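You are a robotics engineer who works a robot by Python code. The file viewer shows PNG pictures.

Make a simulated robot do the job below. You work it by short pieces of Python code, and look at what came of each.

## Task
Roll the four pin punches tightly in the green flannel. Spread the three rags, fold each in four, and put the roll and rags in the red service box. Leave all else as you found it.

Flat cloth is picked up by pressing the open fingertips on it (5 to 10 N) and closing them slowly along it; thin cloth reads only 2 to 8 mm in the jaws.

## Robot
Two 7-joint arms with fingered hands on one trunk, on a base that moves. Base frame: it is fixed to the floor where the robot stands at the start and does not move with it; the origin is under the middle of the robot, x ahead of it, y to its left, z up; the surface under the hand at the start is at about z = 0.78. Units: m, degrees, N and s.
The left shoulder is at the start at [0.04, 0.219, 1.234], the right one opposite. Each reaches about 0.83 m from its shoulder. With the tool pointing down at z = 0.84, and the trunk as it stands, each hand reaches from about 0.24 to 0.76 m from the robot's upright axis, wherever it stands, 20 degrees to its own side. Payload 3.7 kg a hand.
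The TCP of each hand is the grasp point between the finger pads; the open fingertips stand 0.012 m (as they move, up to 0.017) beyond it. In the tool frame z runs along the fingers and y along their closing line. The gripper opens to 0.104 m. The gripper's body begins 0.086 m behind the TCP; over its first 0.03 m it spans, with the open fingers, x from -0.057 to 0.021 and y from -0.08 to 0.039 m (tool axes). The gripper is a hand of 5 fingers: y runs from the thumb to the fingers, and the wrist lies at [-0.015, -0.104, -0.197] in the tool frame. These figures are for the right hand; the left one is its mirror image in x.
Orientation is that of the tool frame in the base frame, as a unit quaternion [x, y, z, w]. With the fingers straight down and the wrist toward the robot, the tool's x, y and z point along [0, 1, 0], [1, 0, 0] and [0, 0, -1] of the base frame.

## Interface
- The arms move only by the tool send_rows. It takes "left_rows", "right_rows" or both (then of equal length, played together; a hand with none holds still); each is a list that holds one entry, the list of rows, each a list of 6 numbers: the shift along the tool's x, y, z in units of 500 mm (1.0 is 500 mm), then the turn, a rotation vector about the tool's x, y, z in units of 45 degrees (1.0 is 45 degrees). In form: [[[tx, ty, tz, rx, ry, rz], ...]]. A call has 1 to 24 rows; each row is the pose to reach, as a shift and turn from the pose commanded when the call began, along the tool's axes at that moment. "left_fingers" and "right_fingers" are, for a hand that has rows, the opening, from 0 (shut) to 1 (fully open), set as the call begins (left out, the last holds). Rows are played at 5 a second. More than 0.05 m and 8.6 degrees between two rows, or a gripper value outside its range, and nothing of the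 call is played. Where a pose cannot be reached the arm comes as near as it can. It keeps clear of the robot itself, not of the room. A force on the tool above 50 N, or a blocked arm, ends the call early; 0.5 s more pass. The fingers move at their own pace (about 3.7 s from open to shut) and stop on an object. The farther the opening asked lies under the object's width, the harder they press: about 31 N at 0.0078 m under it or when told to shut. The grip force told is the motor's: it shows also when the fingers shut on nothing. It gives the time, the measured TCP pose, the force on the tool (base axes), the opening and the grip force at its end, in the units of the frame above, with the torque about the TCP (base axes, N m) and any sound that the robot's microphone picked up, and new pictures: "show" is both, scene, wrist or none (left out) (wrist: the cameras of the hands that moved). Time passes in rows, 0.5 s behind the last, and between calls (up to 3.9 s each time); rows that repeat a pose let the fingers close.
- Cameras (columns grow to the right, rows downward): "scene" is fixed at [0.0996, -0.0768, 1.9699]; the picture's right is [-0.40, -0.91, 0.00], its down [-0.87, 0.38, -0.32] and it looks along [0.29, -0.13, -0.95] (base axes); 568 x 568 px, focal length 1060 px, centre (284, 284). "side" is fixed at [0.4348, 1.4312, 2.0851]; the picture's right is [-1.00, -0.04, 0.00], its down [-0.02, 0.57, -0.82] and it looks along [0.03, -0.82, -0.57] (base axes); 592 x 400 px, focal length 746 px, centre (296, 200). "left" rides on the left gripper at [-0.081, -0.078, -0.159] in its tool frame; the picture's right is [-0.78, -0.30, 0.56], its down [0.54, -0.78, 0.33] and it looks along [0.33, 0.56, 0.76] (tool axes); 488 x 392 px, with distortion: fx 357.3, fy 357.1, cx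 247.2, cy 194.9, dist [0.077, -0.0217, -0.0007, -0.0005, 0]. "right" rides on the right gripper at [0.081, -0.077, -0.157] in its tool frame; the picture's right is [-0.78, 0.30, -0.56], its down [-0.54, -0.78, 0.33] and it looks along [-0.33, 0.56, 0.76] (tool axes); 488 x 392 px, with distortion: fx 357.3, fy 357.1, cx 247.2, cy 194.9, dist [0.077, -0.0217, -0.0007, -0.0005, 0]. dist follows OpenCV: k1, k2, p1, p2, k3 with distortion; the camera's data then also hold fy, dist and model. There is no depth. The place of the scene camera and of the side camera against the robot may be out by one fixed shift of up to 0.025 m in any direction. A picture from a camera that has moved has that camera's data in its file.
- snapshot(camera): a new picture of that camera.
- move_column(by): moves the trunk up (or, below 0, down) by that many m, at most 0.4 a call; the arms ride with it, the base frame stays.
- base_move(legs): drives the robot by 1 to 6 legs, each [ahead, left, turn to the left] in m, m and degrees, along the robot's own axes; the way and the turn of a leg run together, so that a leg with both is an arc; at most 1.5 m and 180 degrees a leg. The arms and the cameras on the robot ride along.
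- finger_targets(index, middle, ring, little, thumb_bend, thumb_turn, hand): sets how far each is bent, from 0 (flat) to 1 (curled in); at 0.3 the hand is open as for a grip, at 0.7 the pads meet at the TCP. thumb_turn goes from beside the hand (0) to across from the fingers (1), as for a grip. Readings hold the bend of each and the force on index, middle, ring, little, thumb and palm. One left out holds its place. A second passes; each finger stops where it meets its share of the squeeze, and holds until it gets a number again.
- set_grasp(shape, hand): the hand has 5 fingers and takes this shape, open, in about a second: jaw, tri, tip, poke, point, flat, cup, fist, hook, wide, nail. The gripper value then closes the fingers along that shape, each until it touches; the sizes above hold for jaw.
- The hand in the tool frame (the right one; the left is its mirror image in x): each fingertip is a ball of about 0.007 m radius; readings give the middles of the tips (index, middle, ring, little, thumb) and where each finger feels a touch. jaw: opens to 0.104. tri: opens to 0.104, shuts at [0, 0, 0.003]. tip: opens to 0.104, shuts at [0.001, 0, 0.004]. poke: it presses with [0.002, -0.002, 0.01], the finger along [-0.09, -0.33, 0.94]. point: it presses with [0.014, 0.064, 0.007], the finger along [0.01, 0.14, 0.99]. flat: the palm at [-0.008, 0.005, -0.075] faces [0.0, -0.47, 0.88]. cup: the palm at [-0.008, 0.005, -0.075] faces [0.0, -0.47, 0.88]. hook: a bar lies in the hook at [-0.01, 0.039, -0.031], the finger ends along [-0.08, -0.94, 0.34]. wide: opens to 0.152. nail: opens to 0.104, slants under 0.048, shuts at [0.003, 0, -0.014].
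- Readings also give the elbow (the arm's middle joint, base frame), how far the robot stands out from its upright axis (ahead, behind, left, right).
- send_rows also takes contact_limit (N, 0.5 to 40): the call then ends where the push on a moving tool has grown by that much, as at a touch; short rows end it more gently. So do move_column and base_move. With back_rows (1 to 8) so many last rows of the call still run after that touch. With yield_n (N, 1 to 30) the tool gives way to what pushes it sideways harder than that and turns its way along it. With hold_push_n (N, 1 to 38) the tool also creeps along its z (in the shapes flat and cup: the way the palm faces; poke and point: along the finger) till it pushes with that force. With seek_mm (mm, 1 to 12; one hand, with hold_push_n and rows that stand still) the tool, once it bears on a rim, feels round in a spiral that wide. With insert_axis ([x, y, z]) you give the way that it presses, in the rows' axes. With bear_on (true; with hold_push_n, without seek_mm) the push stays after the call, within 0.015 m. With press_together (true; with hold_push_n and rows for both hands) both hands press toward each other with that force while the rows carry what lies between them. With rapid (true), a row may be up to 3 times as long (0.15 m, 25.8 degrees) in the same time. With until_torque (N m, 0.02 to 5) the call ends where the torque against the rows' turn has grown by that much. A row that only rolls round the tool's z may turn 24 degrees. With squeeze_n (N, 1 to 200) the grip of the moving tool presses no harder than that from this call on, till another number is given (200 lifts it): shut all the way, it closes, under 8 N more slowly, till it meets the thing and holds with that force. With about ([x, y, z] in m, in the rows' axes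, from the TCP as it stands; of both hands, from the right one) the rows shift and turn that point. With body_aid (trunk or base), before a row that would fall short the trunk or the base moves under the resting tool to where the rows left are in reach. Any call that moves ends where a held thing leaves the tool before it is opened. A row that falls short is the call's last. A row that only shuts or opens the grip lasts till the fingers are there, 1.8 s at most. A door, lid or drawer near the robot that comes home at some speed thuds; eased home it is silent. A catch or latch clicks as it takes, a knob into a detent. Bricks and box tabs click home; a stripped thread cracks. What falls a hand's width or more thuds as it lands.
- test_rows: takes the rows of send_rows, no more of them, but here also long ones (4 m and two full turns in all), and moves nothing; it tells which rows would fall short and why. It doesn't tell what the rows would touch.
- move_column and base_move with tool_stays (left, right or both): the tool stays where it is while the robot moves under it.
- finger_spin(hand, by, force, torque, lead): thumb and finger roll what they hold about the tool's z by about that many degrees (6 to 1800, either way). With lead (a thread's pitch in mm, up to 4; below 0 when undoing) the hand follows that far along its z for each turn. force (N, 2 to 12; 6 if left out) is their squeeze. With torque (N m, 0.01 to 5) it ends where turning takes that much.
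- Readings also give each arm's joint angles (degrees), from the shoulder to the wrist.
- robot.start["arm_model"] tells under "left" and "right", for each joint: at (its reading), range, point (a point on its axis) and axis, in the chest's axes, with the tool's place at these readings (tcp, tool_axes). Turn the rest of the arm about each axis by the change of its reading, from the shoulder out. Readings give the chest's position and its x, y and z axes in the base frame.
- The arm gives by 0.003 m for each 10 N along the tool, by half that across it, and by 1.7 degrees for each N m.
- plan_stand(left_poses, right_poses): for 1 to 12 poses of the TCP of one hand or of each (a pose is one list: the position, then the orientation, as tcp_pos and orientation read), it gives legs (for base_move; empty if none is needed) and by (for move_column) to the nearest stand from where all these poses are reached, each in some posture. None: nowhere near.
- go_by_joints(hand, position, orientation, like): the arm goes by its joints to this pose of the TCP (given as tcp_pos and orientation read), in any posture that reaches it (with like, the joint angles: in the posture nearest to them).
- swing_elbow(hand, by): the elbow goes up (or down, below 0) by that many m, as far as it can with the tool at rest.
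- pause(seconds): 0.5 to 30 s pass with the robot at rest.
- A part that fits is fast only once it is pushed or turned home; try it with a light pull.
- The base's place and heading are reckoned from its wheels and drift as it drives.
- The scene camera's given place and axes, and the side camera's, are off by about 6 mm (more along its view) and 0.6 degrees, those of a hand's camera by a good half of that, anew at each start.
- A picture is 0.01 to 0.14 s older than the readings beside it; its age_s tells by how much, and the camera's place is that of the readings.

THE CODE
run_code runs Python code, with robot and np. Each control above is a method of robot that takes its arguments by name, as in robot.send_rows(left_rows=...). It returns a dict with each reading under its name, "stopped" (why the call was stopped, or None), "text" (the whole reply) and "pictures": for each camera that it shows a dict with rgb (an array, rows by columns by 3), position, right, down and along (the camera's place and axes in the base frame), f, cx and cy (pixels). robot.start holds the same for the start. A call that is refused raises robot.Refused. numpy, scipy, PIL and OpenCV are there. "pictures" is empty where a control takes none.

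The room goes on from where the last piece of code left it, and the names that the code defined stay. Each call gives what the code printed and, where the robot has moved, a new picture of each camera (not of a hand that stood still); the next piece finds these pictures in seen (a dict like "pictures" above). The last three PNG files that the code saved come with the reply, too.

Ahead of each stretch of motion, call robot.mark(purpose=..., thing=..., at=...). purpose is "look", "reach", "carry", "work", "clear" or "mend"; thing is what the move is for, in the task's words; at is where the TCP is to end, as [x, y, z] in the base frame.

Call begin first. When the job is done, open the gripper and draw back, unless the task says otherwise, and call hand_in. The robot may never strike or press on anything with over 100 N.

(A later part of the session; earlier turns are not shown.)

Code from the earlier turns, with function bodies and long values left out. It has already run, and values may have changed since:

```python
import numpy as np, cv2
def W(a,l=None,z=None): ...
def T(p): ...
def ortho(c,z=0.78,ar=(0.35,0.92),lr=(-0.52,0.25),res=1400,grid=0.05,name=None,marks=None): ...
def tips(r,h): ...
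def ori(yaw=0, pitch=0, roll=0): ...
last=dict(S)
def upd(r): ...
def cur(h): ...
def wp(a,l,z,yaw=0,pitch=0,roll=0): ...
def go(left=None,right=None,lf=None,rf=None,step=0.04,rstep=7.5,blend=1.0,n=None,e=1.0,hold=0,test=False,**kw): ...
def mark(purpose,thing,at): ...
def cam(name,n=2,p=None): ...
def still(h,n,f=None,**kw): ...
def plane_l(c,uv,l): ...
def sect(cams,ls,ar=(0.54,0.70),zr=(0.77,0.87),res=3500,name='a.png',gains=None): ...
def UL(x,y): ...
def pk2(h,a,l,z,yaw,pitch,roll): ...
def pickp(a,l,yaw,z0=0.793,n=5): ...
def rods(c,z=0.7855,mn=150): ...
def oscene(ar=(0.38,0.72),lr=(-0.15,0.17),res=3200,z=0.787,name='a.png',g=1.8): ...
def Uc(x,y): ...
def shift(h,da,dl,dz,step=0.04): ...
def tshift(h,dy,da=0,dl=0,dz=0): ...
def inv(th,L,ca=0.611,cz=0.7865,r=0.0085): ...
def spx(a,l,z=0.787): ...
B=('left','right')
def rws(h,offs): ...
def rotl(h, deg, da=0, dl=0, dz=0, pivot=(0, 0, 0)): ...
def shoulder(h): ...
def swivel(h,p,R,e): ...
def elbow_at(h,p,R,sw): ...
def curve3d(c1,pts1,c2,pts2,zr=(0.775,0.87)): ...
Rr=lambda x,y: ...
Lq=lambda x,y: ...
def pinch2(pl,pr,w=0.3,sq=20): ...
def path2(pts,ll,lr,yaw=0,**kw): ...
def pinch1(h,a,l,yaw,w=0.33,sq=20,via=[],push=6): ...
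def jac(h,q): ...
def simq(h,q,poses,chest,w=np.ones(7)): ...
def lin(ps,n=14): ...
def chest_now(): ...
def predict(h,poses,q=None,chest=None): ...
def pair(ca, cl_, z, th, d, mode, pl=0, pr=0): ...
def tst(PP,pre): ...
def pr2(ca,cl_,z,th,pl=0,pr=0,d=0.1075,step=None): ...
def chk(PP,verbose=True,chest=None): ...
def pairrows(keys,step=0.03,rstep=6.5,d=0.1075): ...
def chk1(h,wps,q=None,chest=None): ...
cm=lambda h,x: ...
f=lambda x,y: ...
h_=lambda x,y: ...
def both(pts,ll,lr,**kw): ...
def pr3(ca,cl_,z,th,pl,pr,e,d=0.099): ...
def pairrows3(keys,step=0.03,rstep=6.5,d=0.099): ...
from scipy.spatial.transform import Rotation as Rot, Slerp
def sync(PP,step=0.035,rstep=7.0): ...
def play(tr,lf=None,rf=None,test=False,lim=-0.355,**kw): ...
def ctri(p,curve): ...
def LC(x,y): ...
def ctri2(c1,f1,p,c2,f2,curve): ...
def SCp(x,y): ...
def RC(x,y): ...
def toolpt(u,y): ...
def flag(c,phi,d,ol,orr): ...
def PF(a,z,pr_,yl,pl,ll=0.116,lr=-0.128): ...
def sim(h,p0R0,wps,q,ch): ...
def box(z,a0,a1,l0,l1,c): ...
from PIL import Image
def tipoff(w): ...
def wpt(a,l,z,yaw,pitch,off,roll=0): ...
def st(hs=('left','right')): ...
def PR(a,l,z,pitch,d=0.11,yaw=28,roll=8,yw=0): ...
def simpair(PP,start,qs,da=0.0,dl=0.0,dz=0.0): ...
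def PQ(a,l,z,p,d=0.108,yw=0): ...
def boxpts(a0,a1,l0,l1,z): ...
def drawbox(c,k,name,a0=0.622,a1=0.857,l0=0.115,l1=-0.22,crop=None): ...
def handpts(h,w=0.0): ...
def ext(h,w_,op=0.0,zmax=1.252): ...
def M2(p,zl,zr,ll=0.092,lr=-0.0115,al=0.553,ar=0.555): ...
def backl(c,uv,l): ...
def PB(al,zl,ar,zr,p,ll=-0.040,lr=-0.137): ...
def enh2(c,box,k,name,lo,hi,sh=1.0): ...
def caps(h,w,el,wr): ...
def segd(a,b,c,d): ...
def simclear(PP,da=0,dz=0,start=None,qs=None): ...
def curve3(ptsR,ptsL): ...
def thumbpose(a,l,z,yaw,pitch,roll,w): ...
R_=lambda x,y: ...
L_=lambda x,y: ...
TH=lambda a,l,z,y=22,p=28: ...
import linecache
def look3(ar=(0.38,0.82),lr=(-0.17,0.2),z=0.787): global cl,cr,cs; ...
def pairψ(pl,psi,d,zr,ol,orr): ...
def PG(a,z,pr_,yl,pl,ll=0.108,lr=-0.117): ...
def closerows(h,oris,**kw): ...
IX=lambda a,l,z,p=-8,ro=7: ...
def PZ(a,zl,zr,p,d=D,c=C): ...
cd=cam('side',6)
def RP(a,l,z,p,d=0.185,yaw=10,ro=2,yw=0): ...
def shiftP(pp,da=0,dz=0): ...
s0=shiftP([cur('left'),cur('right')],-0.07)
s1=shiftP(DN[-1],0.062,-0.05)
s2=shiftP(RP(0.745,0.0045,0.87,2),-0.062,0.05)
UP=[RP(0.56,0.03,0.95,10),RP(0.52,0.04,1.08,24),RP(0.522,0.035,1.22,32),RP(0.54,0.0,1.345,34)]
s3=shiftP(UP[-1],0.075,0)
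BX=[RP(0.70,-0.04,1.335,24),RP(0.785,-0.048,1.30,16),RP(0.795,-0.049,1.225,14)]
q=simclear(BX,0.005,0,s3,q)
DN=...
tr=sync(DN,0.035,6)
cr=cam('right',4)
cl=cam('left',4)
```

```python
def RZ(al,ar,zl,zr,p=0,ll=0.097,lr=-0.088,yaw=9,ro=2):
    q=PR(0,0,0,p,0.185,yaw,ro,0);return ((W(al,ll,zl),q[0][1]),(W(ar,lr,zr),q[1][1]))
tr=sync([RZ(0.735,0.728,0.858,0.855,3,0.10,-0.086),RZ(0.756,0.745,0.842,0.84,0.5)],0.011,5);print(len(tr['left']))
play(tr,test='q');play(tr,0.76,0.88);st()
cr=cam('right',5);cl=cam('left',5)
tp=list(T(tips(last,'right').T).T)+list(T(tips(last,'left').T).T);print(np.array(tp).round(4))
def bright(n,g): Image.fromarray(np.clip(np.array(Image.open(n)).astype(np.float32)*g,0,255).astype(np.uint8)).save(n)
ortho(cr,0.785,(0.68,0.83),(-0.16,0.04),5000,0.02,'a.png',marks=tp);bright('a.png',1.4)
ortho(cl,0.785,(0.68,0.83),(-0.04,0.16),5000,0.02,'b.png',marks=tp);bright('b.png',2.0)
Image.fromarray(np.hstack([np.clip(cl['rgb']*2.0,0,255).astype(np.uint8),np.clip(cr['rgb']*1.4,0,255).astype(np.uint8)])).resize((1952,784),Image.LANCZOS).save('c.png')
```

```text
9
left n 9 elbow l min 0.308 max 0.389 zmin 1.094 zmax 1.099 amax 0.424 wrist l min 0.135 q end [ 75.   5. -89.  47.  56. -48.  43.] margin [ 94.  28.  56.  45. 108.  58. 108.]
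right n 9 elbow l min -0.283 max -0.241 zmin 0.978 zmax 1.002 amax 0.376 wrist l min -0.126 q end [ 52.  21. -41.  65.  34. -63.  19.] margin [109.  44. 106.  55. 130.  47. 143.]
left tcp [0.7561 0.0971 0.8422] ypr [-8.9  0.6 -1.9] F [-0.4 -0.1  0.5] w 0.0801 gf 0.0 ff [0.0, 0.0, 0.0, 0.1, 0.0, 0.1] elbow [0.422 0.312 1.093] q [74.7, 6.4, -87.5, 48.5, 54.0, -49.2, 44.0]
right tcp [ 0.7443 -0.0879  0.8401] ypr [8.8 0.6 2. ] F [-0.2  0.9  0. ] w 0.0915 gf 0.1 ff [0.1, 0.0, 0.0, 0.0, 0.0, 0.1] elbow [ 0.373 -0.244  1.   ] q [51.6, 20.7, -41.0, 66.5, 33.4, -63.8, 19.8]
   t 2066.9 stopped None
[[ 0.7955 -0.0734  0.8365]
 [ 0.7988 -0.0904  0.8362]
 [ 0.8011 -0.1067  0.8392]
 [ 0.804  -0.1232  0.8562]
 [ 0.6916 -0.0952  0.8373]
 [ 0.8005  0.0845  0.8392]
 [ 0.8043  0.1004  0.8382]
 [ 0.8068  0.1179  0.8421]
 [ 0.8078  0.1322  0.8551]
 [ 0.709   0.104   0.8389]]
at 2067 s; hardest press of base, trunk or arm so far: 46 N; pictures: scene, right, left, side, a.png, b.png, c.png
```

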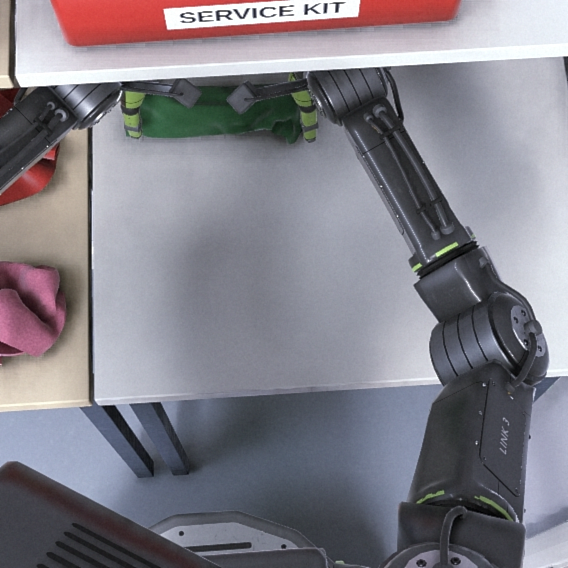

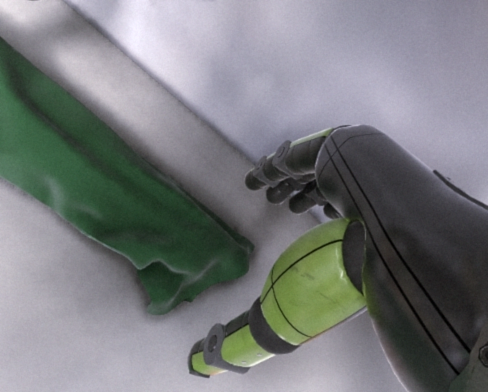

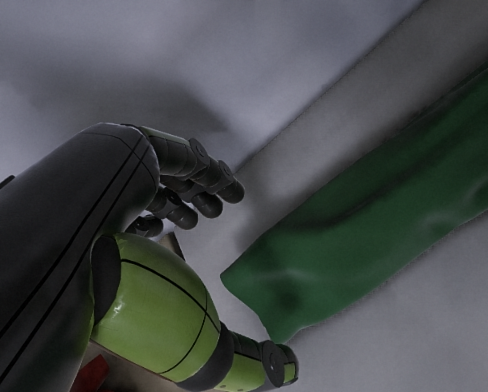

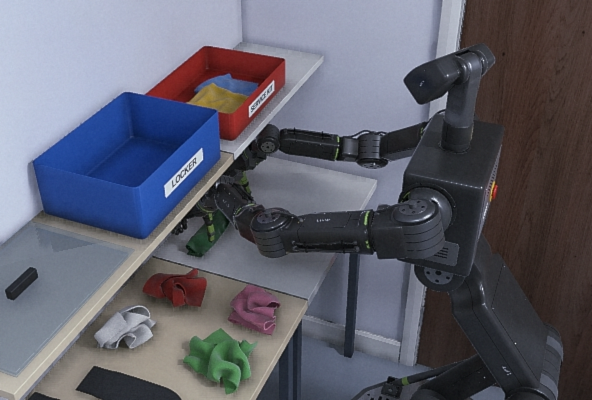

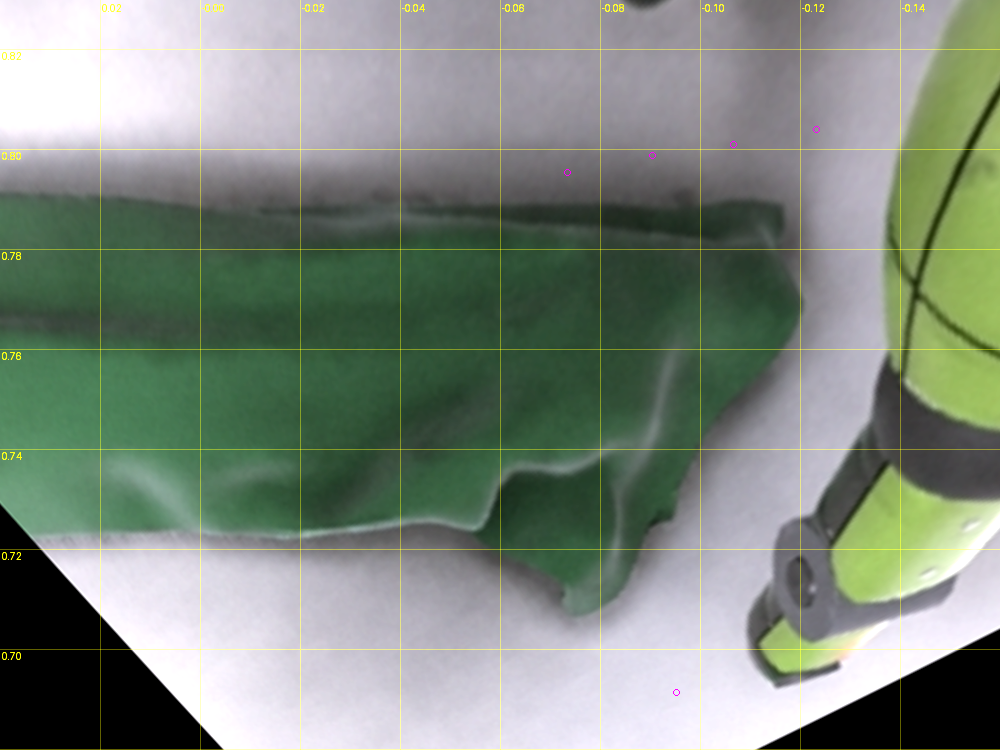

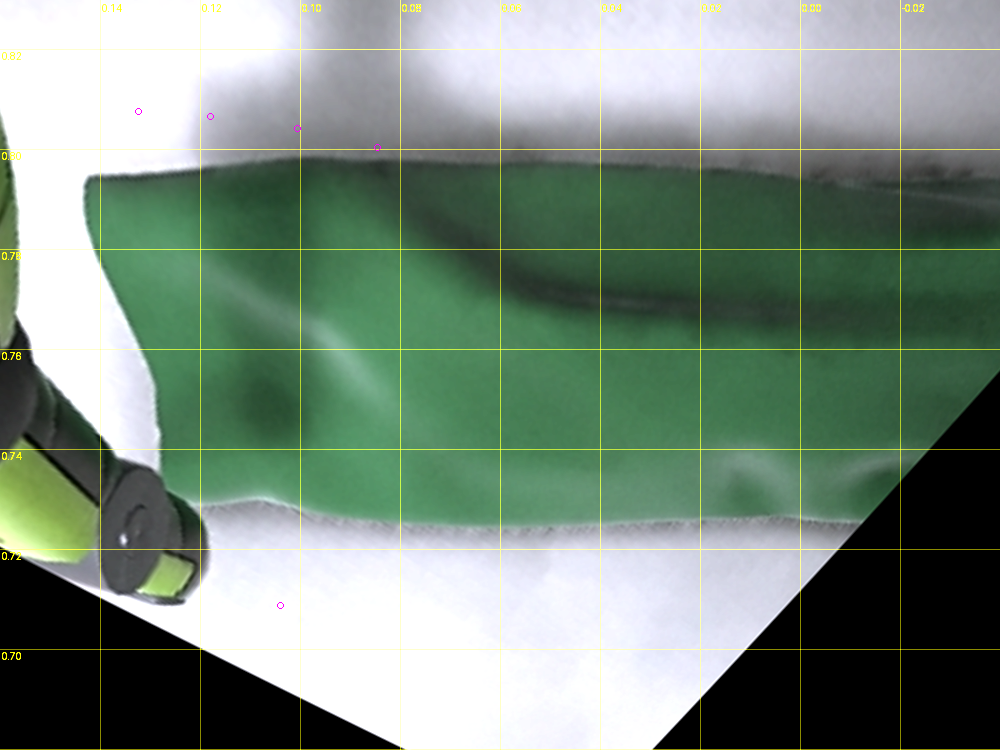

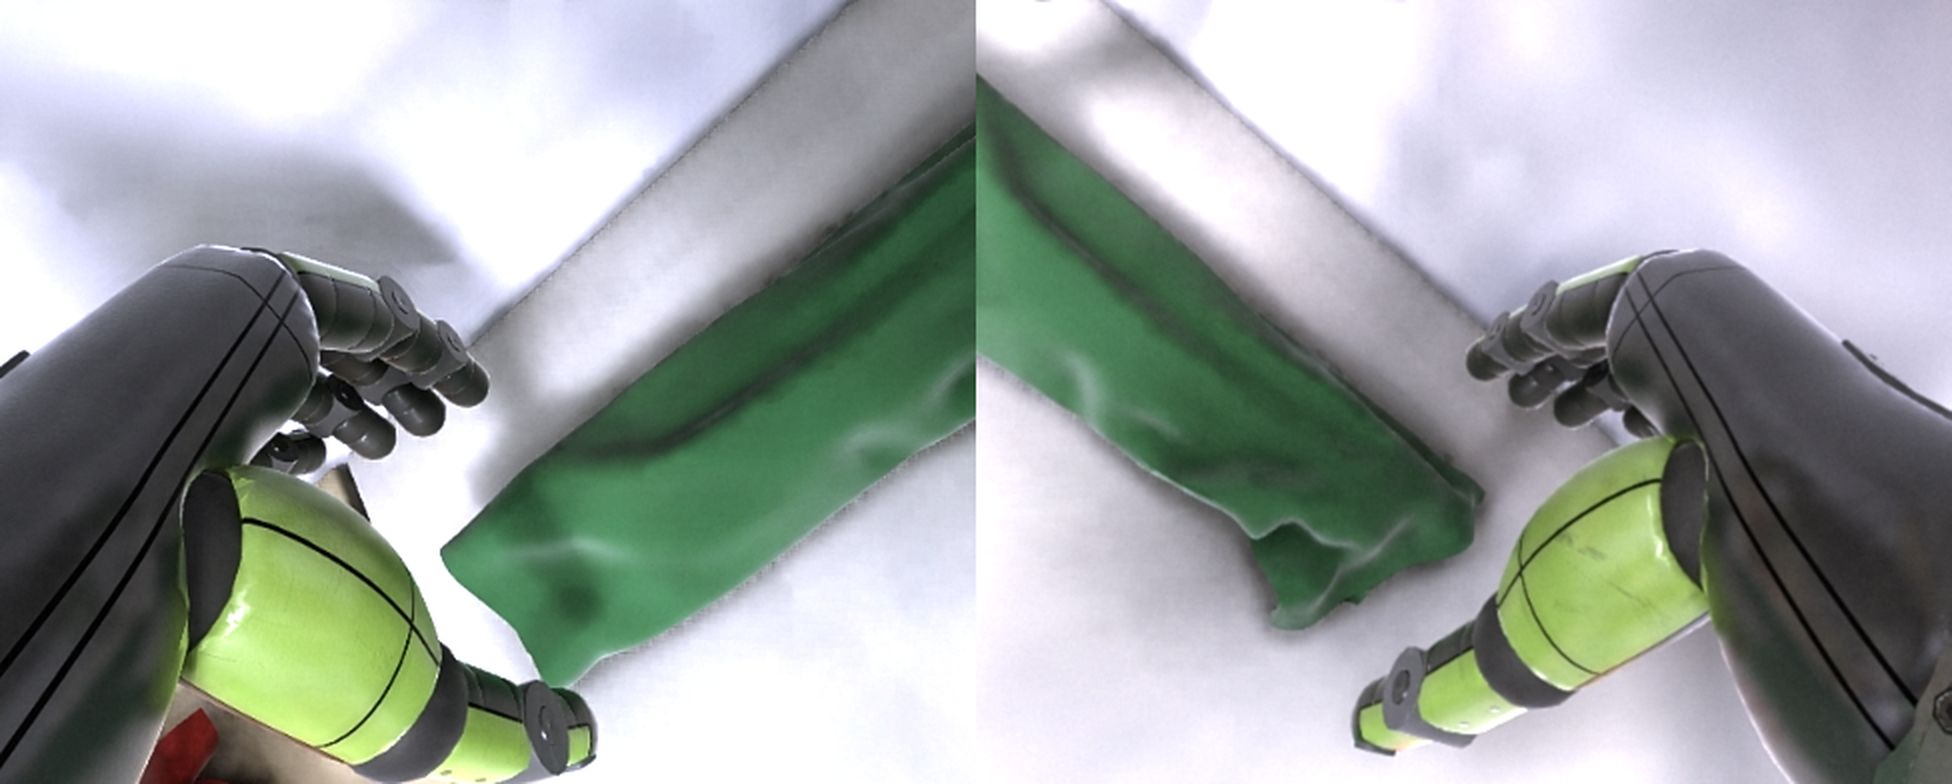

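```python
th88=np.array([0,-0.008-0.052*0.88,0.0025])
TH=lambda a,l,z,y=7,p=8,ro=10:wpt(a,l,z,y,p,th88,ro)
mark('mend','crumpled end of the flannel roll',[0.765,-0.12,0.80])
L0=cur('left')
P=[TH(0.700,-0.058,0.82),TH(0.706,-0.056,0.7885),TH(0.712,-0.085,0.7885),TH(0.716,-0.112,0.7885),TH(0.712,-0.128,0.79)]
simclear([(L0,p) for p in P])
go(right=[P[0],TH(0.705,-0.056,0.797)],step=0.016)
go(right=[P[1]],step=0.005,contact_limit=2.5);st('right');print(T(tips(last,'right').T).T.round(4))
cr=cam('right',3);im0=cr['rgb']
go(right=P[2:4],step=0.007,contact_limit=3);st('right')
cr=cam('right',3);cl=cam('left',3)
Image.fromarray(np.clip(np.hstack([im0,cr['rgb']])*1.4,0,255).astype(np.uint8)).resize((1952,784),Image.LANCZOS).save('c.png')
```

```text
l [0.756 0.097 0.842] el [0.42 0.31 1.09] wr [0.65 0.14 1.04] mg 28 q2 | r [ 0.753 -0.052  0.83 ] el [ 0.36 -0.23  0.98] wr [ 0.63 -0.12  1.01] mg 41 q2 |  clear 0.003 cam-cam
l [0.756 0.097 0.842] el [0.42 0.31 1.09] wr [0.65 0.14 1.04] mg 28 q2 | r [ 0.759 -0.05   0.798] el [ 0.36 -0.22  0.98] wr [ 0.64 -0.11  0.97] mg 39 q2 |  clear 0.016 cam-cam
l [0.756 0.097 0.842] el [0.42 0.31 1.09] wr [0.65 0.14 1.04] mg 28 q2 | r [ 0.765 -0.079  0.798] el [ 0.36 -0.23  0.98] wr [ 0.64 -0.14  0.97] mg 39 q2 |  clear 0.037 cam-cam
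l [0.756 0.097 0.842] el [0.42 0.31 1.09] wr [0.65 0.14 1.04] mg 28 q2 | r [ 0.769 -0.106  0.798] el [ 0.36 -0.24  0.99] wr [ 0.65 -0.17  0.97] mg 41 q2 |  clear 0.061 cam-cam
l [0.756 0.097 0.842] el [0.42 0.31 1.09] wr [0.65 0.14 1.04] mg 28 q2 | r [ 0.765 -0.122  0.8  ] el [ 0.36 -0.26  0.99] wr [ 0.64 -0.19  0.98] mg 43 q2 |  clear 0.075 cam-cam
right tcp [ 0.7594 -0.0498  0.7983] ypr [6.9 8.  9.8] F [-0.5  0.8  0. ] w 0.0915 gf 0.1 ff [0.0, 0.1, 0.1, 0.0, 0.0, 0.0] elbow [ 0.359 -0.222  0.974] q [46.1, 16.6, -38.8, 61.0, 31.1, -47.6, 22.1]
   t 2069.8 stopped None
[[ 0.8108 -0.0366  0.8024]
 [ 0.8139 -0.0534  0.7999]
 [ 0.8156 -0.07    0.8007]
 [ 0.8164 -0.089   0.8152]
 [ 0.7071 -0.055   0.7887]]
right tcp [ 0.7686 -0.1062  0.798 ] ypr [ 6.8  8.1 10.3] F [-0.2  0.7 -0.2] w 0.0915 gf 0.0 ff [0.1, 0.1, 0.0, 0.0, 0.1, 0.0] elbow [ 0.358 -0.246  0.982] q [46.8, 21.1, -36.6, 57.7, 39.9, -45.3, 13.1]
   t 2072.6 stopped None
at 2073 s; hardest press of base, trunk or arm so far: 46 N; pictures: scene, right, side, c.png
```

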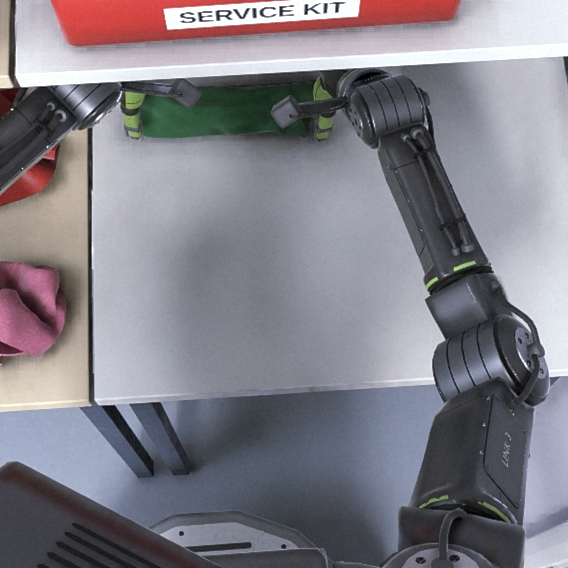

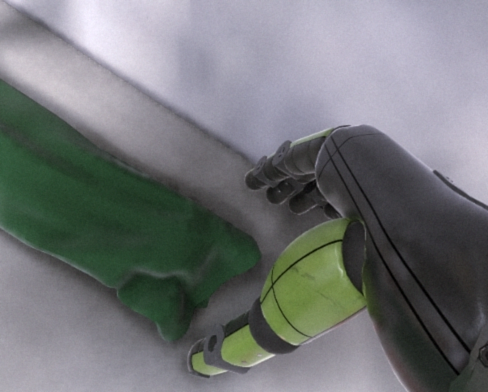

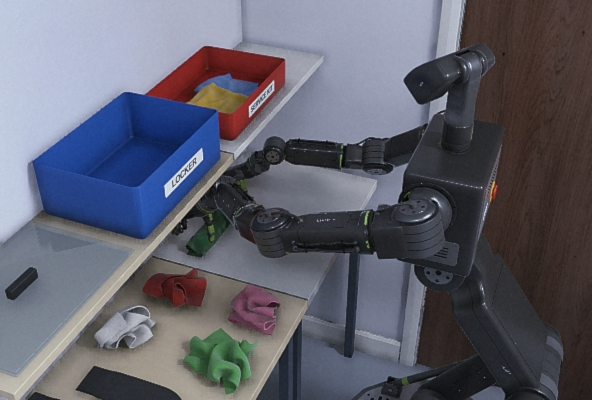

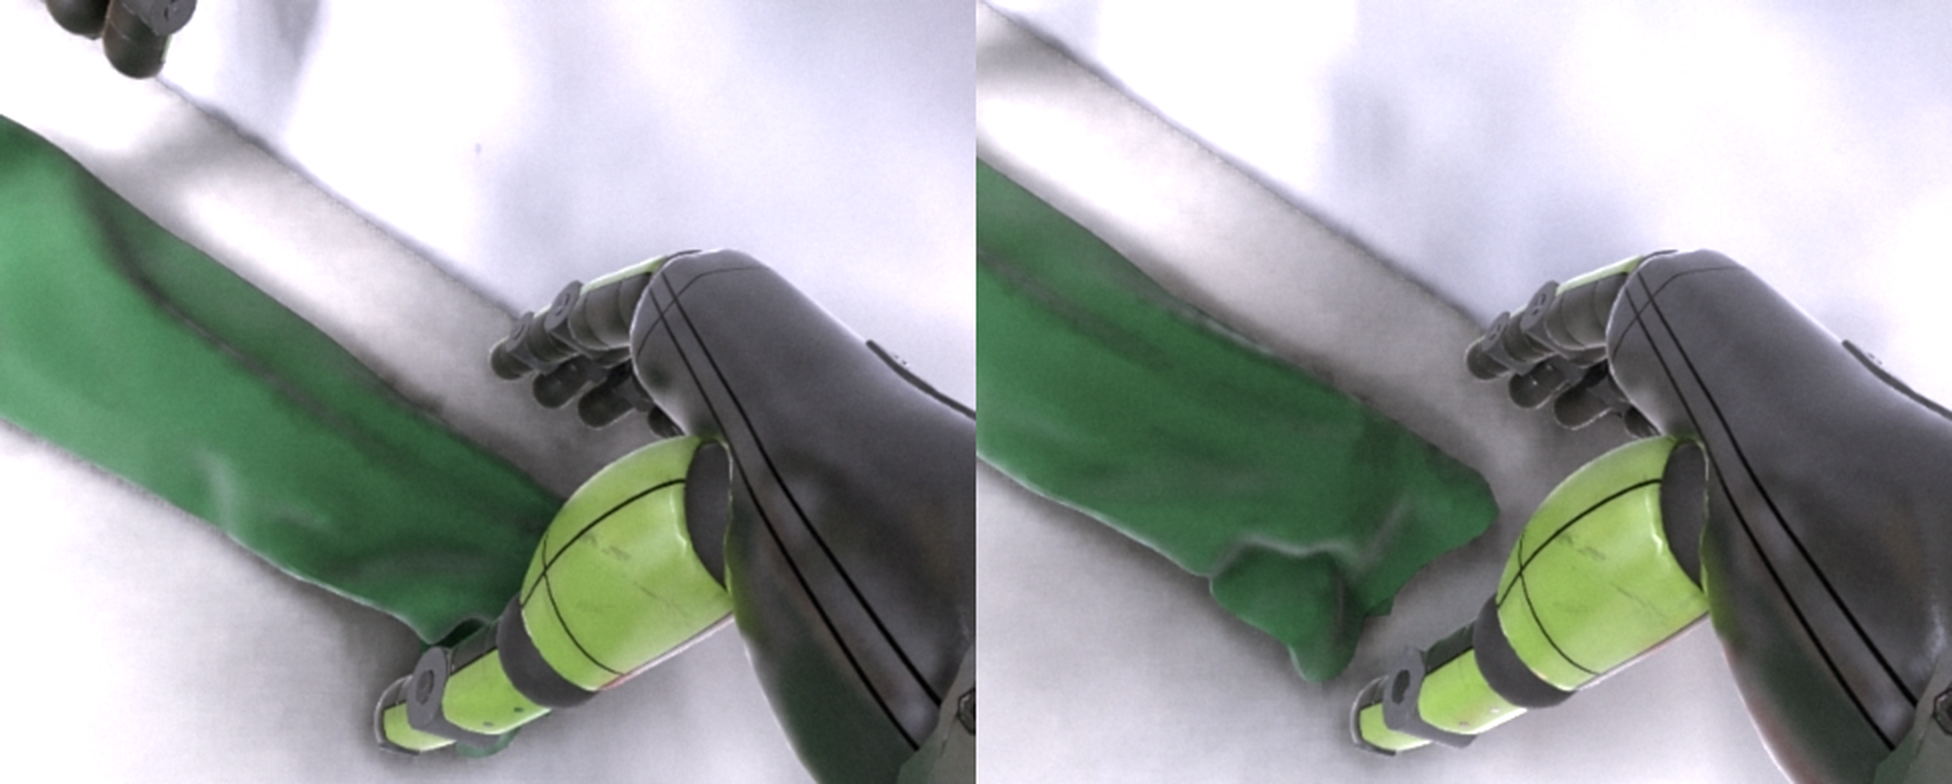

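```python
cr=cam('right',8);cl=cam('left',8);cs=cam('scene',6);cd=cam('side',8)
tp=list(T(tips(last,'right').T).T)
ortho(cr,0.788,(0.68,0.83),(-0.16,0.04),5000,0.02,'a.png',marks=tp);bright('a.png',1.6)
enh2(cr,(70,180,280,370),5,'b.png',10,130,0.8)
enh2(cs,(230,70,345,160),9,'c.png',10,130,0.6)
```

```text
at 2073 s; hardest press of base, trunk or arm so far: 46 N; pictures: a.png, b.png, c.png
```

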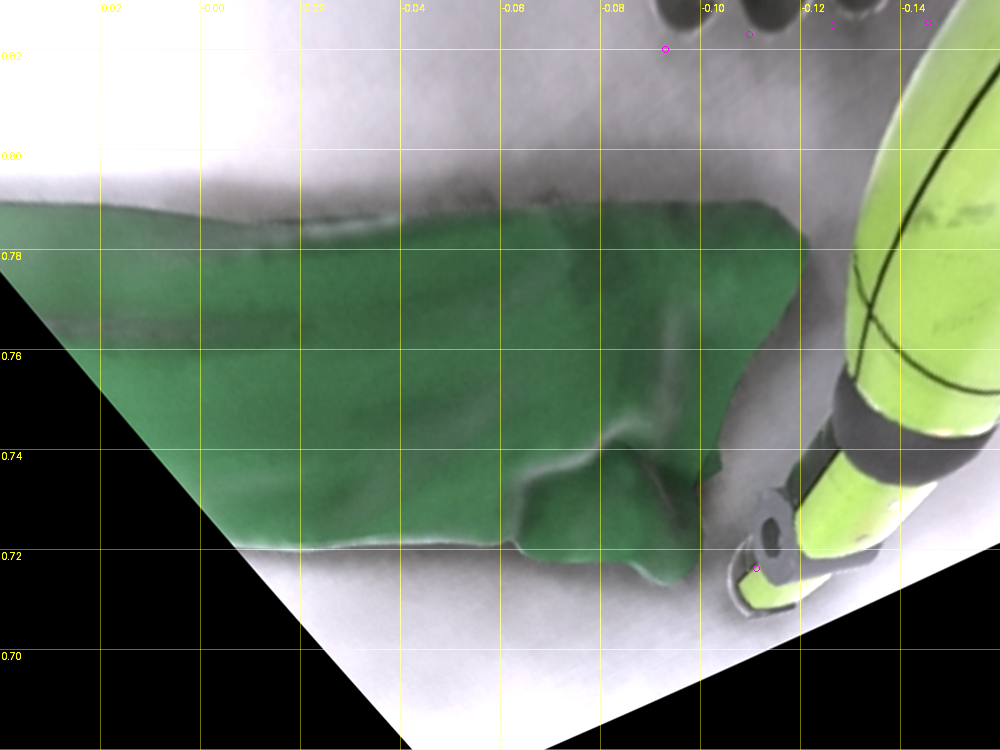

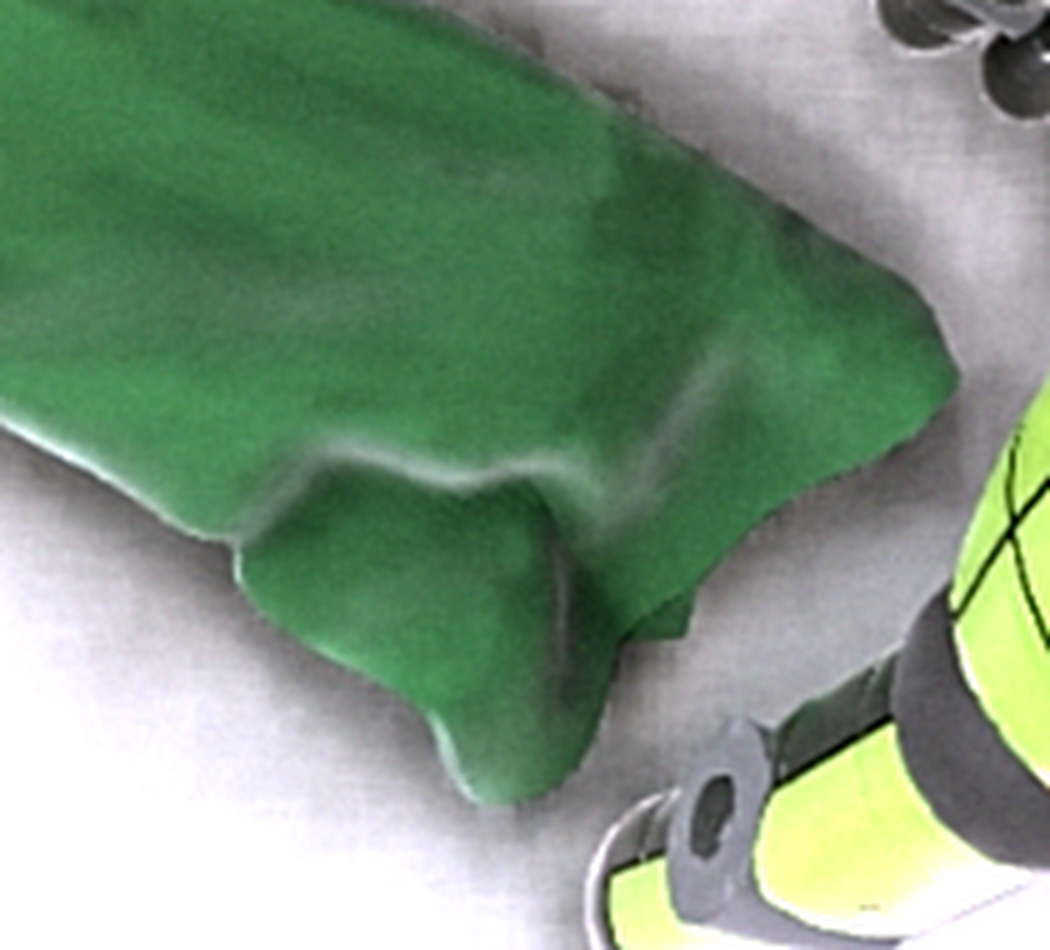

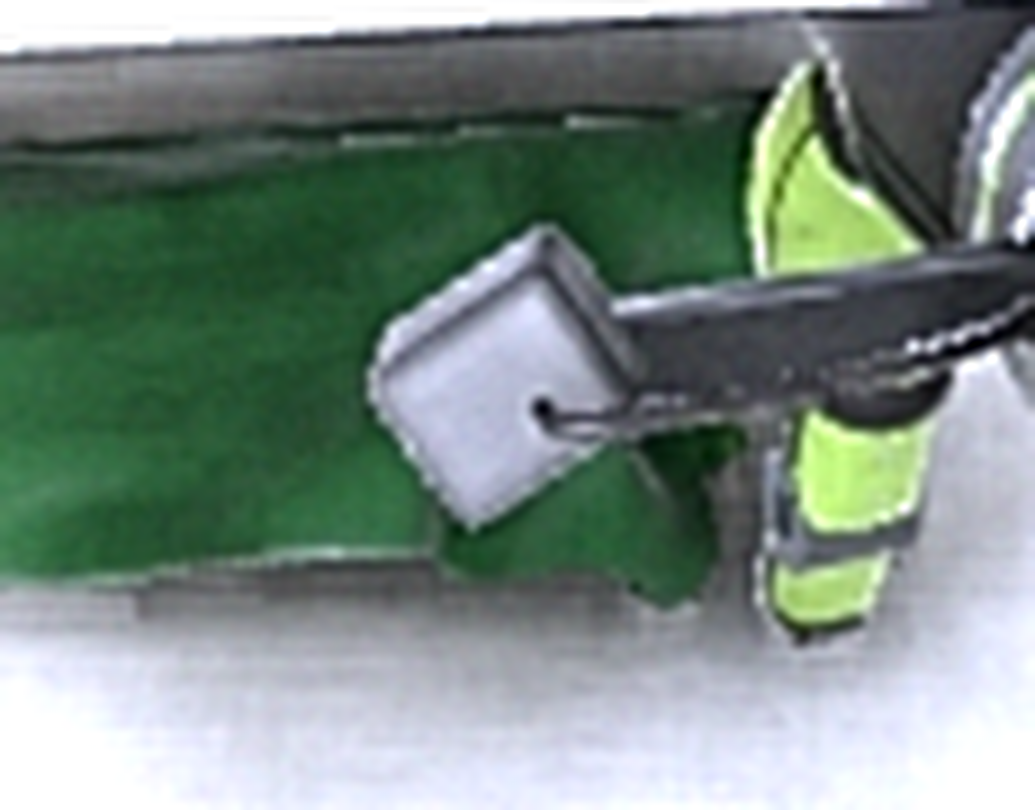

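```python
mark('reach','ends of the flannel roll',[0.753,-0.084,0.79])
def RG(al,ar,zl,zr,pl,pr,ll=0.097,lr=-0.084): return (wp(al,ll,zl,-9,pl,-2),wp(ar,lr,zr,2,pr,7))
S=[(wp(0.757,0.097,0.83,-9,0.6,-2),wp(0.752,-0.106,0.800,4,5,8)),RG(0.758,0.750,0.815,0.799,0.6,3),RG(0.758,0.752,0.7995,0.795,0.6,1.4)]
simclear(S)
play(sync(S,0.009,4),contact_limit=4);st()
still(B,5,None,hold_push_n=5);st()
tp=list(T(tips(last,'right').T).T)+list(T(tips(last,'left').T).T);print(np.array(tp).round(4))
cr=cam('right',4);cl=cam('left',4)
Image.fromarray(np.hstack([np.clip(cl['rgb']*2.0,0,255).astype(np.uint8),np.clip(cr['rgb']*1.5,0,255).astype(np.uint8)])).resize((1952,784),Image.LANCZOS).save('c.png')
```

```text
l [0.757 0.097 0.83 ] el [0.42 0.3  1.09] wr [0.66 0.14 1.03] mg 27 q2 | r [ 0.752 -0.106  0.8  ] el [ 0.36 -0.25  0.98] wr [ 0.63 -0.16  0.98] mg 43 q2 |  clear 0.044 cam-cam
l [0.758 0.097 0.815] el [0.42 0.3  1.08] wr [0.66 0.14 1.01] mg 26 q2 | r [ 0.75  -0.084  0.799] el [ 0.36 -0.23  0.98] wr [ 0.64 -0.13  0.99] mg 41 q2 |  clear 0.012 cam-cam
l [0.758 0.097 0.8  ] el [0.42 0.29 1.07] wr [0.66 0.14 1.  ] mg 24 q2 | r [ 0.752 -0.084  0.795] el [ 0.37 -0.23  0.98] wr [ 0.64 -0.13  0.99] mg 40 q2 |  clear 0.010 cam-cam
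left tcp [0.7582 0.097  0.7995] ypr [-8.9  0.6 -1.9] F [-0.5 -0.2  0.7] w 0.0801 gf 0.0 ff [0.1, 0.0, 0.0, 0.0, 0.0, 0.1] elbow [0.416 0.293 1.071] q [70.6, 2.9, -87.4, 40.3, 53.2, -43.8, 41.1]
right tcp [ 0.7516 -0.0834  0.7954] ypr [2.  1.7 7.1] F [-0.4  1.1 -0.1] w 0.0915 gf 0.0 ff [0.0, 0.1, 0.0, 0.1, 0.1, 0.0] elbow [ 0.365 -0.228  0.982] q [47.8, 17.7, -38.5, 60.3, 29.5, -55.9, 25.5]
   t 2075.2 stopped None
left tcp [0.7586 0.0969 0.794 ] ypr [-8.9  1.  -1.8] F [-0.5 -0.1  4.3] w 0.0801 gf 0.0 ff [0.1, 3.6, 0.1, 0.0, 0.1, 0.1] elbow [0.415 0.289 1.068] q [70.0, 2.2, -87.3, 38.8, 52.7, -42.7, 40.8]
right tcp [ 0.7521 -0.0824  0.7869] ypr [2.  1.7 7.1] F [-0.7  0.8  3.7] w 0.0905 gf 0.1 ff [0.0, 1.6, 0.0, 0.0, 2.3, 0.0] elbow [ 0.364 -0.223  0.981] q [47.7, 16.9, -38.7, 58.3, 29.3, -54.2, 25.0]
   t 2076.7 stopped None
[[ 0.8046 -0.0738  0.7849]
 [ 0.806  -0.0909  0.7831]
 [ 0.8063 -0.1075  0.7846]
 [ 0.807  -0.1258  0.8001]
 [ 0.6972 -0.0836  0.7822]
 [ 0.803   0.0843  0.7912]
 [ 0.8068  0.1002  0.7904]
 [ 0.8093  0.1176  0.7943]
 [ 0.8102  0.132   0.8074]
 [ 0.7115  0.1037  0.7904]]
at 2077 s; hardest press of base, trunk or arm so far: 46 N; pictures: scene, right, left, side, c.png
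```

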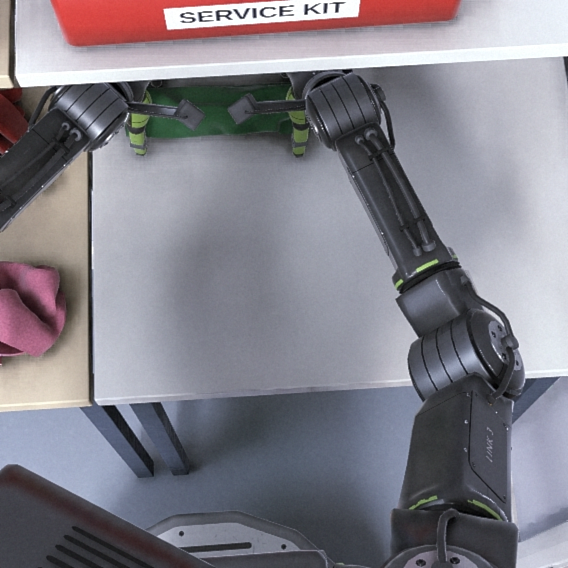

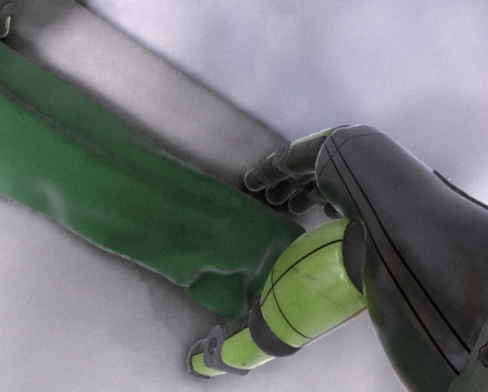

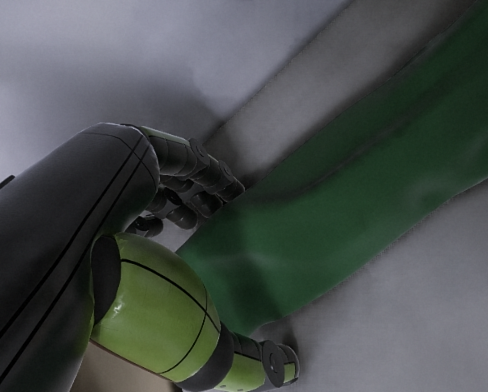

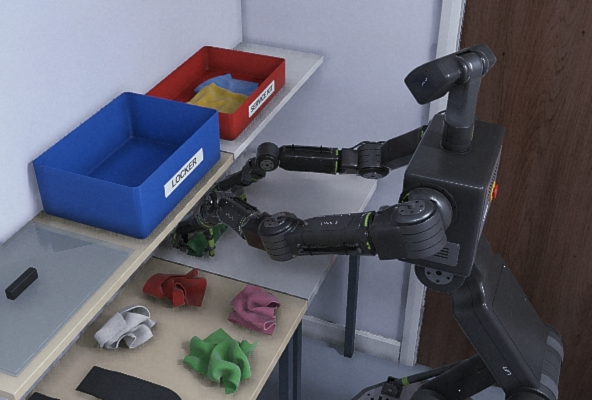

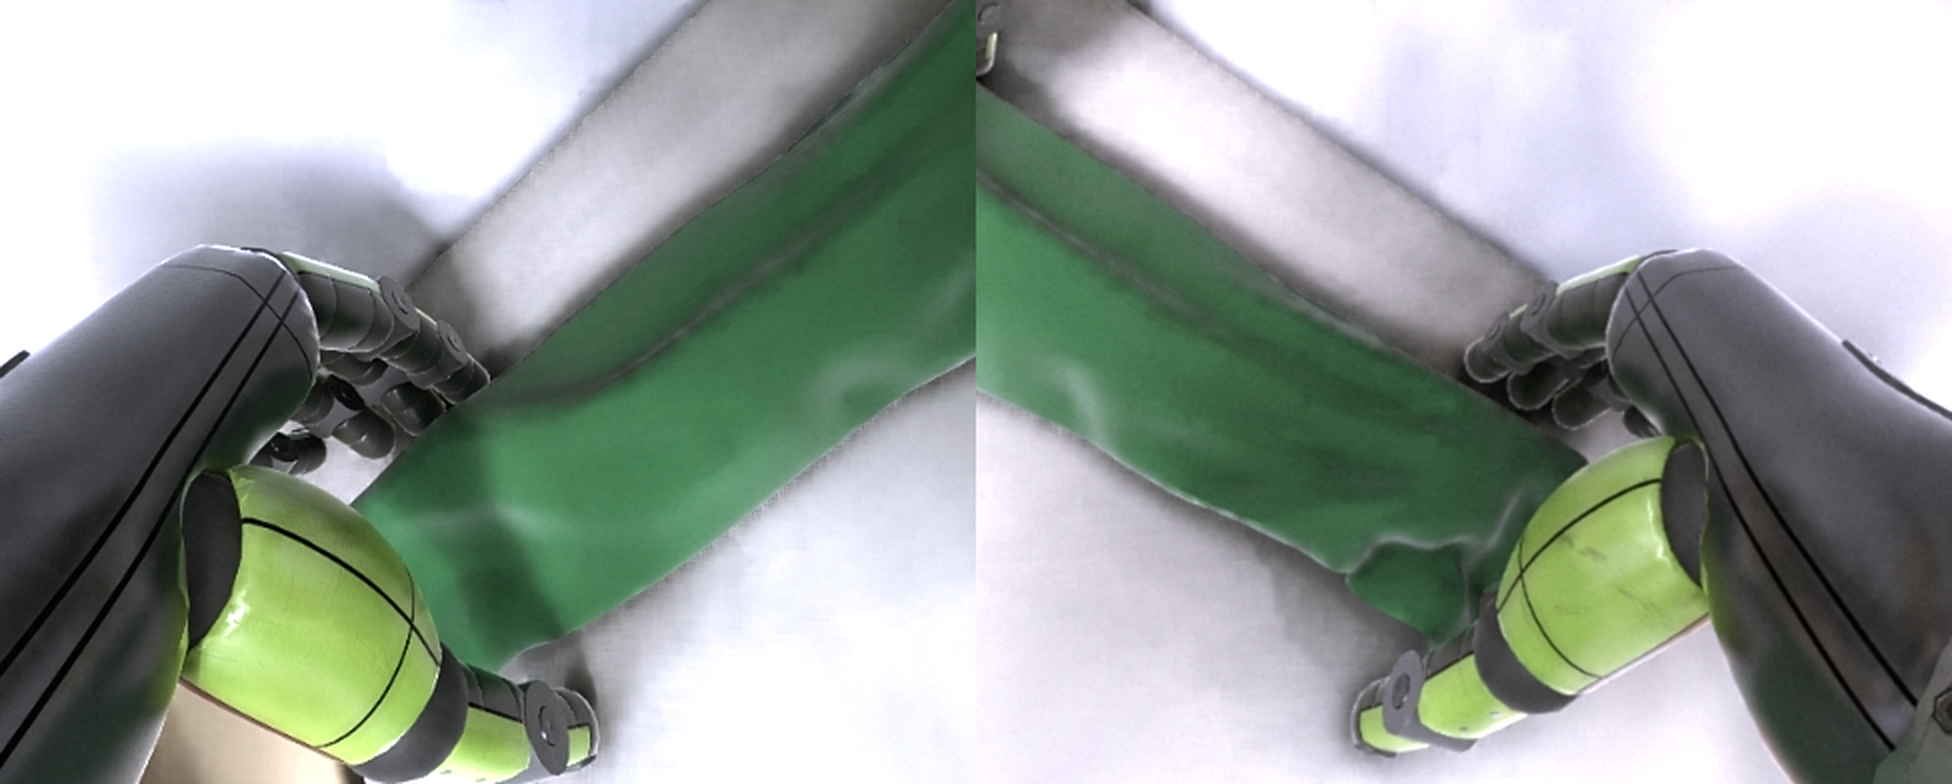

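```python
mark('work','ends of the flannel roll',[0.753,-0.084,0.82])
n=20
pl=np.interp(np.arange(n),[0,8,13,16,n],[0.6,0.8,1.5,2.5,2.5]);pr=np.interp(np.arange(n),[0,8,13,16,n],[1.4,1.8,3,4.5,4.5])
def rr(os): return [[0,0,0]+[float(x) for x in Rot.from_matrix(os[0].T@R).as_rotvec(degrees=True)/45] for R in os]
upd(robot.send_rows(left_rows=[rr([ori(-9,p,-2) for p in pl])],right_rows=[rr([ori(2,p,7) for p in pr])],left_fingers=0.0,right_fingers=0.0,hold_push_n=5,squeeze_n=27));st()
for h in B: print(T(tips(last,h).T).T.round(4))
cr=cam('right',3);cl=cam('left',3)
im0=np.hstack([np.clip(cl['rgb']*2.0,0,255).astype(np.uint8),np.clip(cr['rgb']*1.5,0,255).astype(np.uint8)])
play(sync([RG(0.757,0.753,0.818,0.812,2.5,4.5,0.098,-0.086)],0.005,4));st()
cr=cam('right',3);cl=cam('left',3)
Image.fromarray(np.vstack([im0,np.hstack([np.clip(cl['rgb']*2.0,0,255).astype(np.uint8),np.clip(cr['rgb']*1.5,0,255).astype(np.uint8)])])).resize((1756,1410),Image.LANCZOS).save('c.png')
```

```text
left tcp [0.7587 0.0958 0.7943] ypr [-9.   2.3 -1.7] F [-1.7 -0.5  5.9] w 0.0 gf 27.1 ff [0.0, 0.0, 0.0, 0.0, 0.0, 0.0] elbow [0.414 0.293 1.066] q [69.7, 3.0, -87.7, 40.7, 50.4, -42.0, 43.2]
right tcp [ 0.7524 -0.0823  0.7892] ypr [2.1 4.7 6.9] F [0.2 1.6 4.3] w 0.0 gf 27.0 ff [0.1, 1.9, 0.0, 0.0, 0.3, 0.1] elbow [ 0.357 -0.228  0.974] q [45.9, 17.8, -38.4, 61.3, 26.9, -52.4, 26.6]
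   t 2085.5 stopped None
[[0.7565 0.0889 0.7914]
 [0.7591 0.1053 0.7914]
 [0.7632 0.1221 0.7924]
 [0.8016 0.1311 0.8065]
 [0.7433 0.0974 0.7916]]
[[ 0.7561 -0.0743  0.786 ]
 [ 0.7563 -0.0938  0.7837]
 [ 0.7538 -0.1096  0.7859]
 [ 0.756  -0.1251  0.7962]
 [ 0.7389 -0.0827  0.7837]]
left tcp [0.7568 0.0984 0.8149] ypr [-9.   2.7 -2.2] F [-0.4 -2.6 -2.3] w 0.0 gf 27.1 ff [0.0, 0.1, 0.1, 0.0, 0.0, 0.0] elbow [0.417 0.312 1.074] q [71.2, 6.5, -87.0, 47.8, 49.0, -45.1, 46.1]
right tcp [ 0.7534 -0.0861  0.8082] ypr [2.  4.4 6.9] F [-0.5  3.4 -2.1] w 0.0 gf 27.9 ff [0.0, 0.0, 0.0, 0.0, 0.0, 0.1] elbow [ 0.359 -0.235  0.978] q [46.6, 19.0, -37.8, 64.5, 27.8, -55.8, 26.7]
   t 2087.3 stopped None
at 2087 s; hardest press of base, trunk or arm so far: 46 N; pictures: scene, right, left, side, c.png
```

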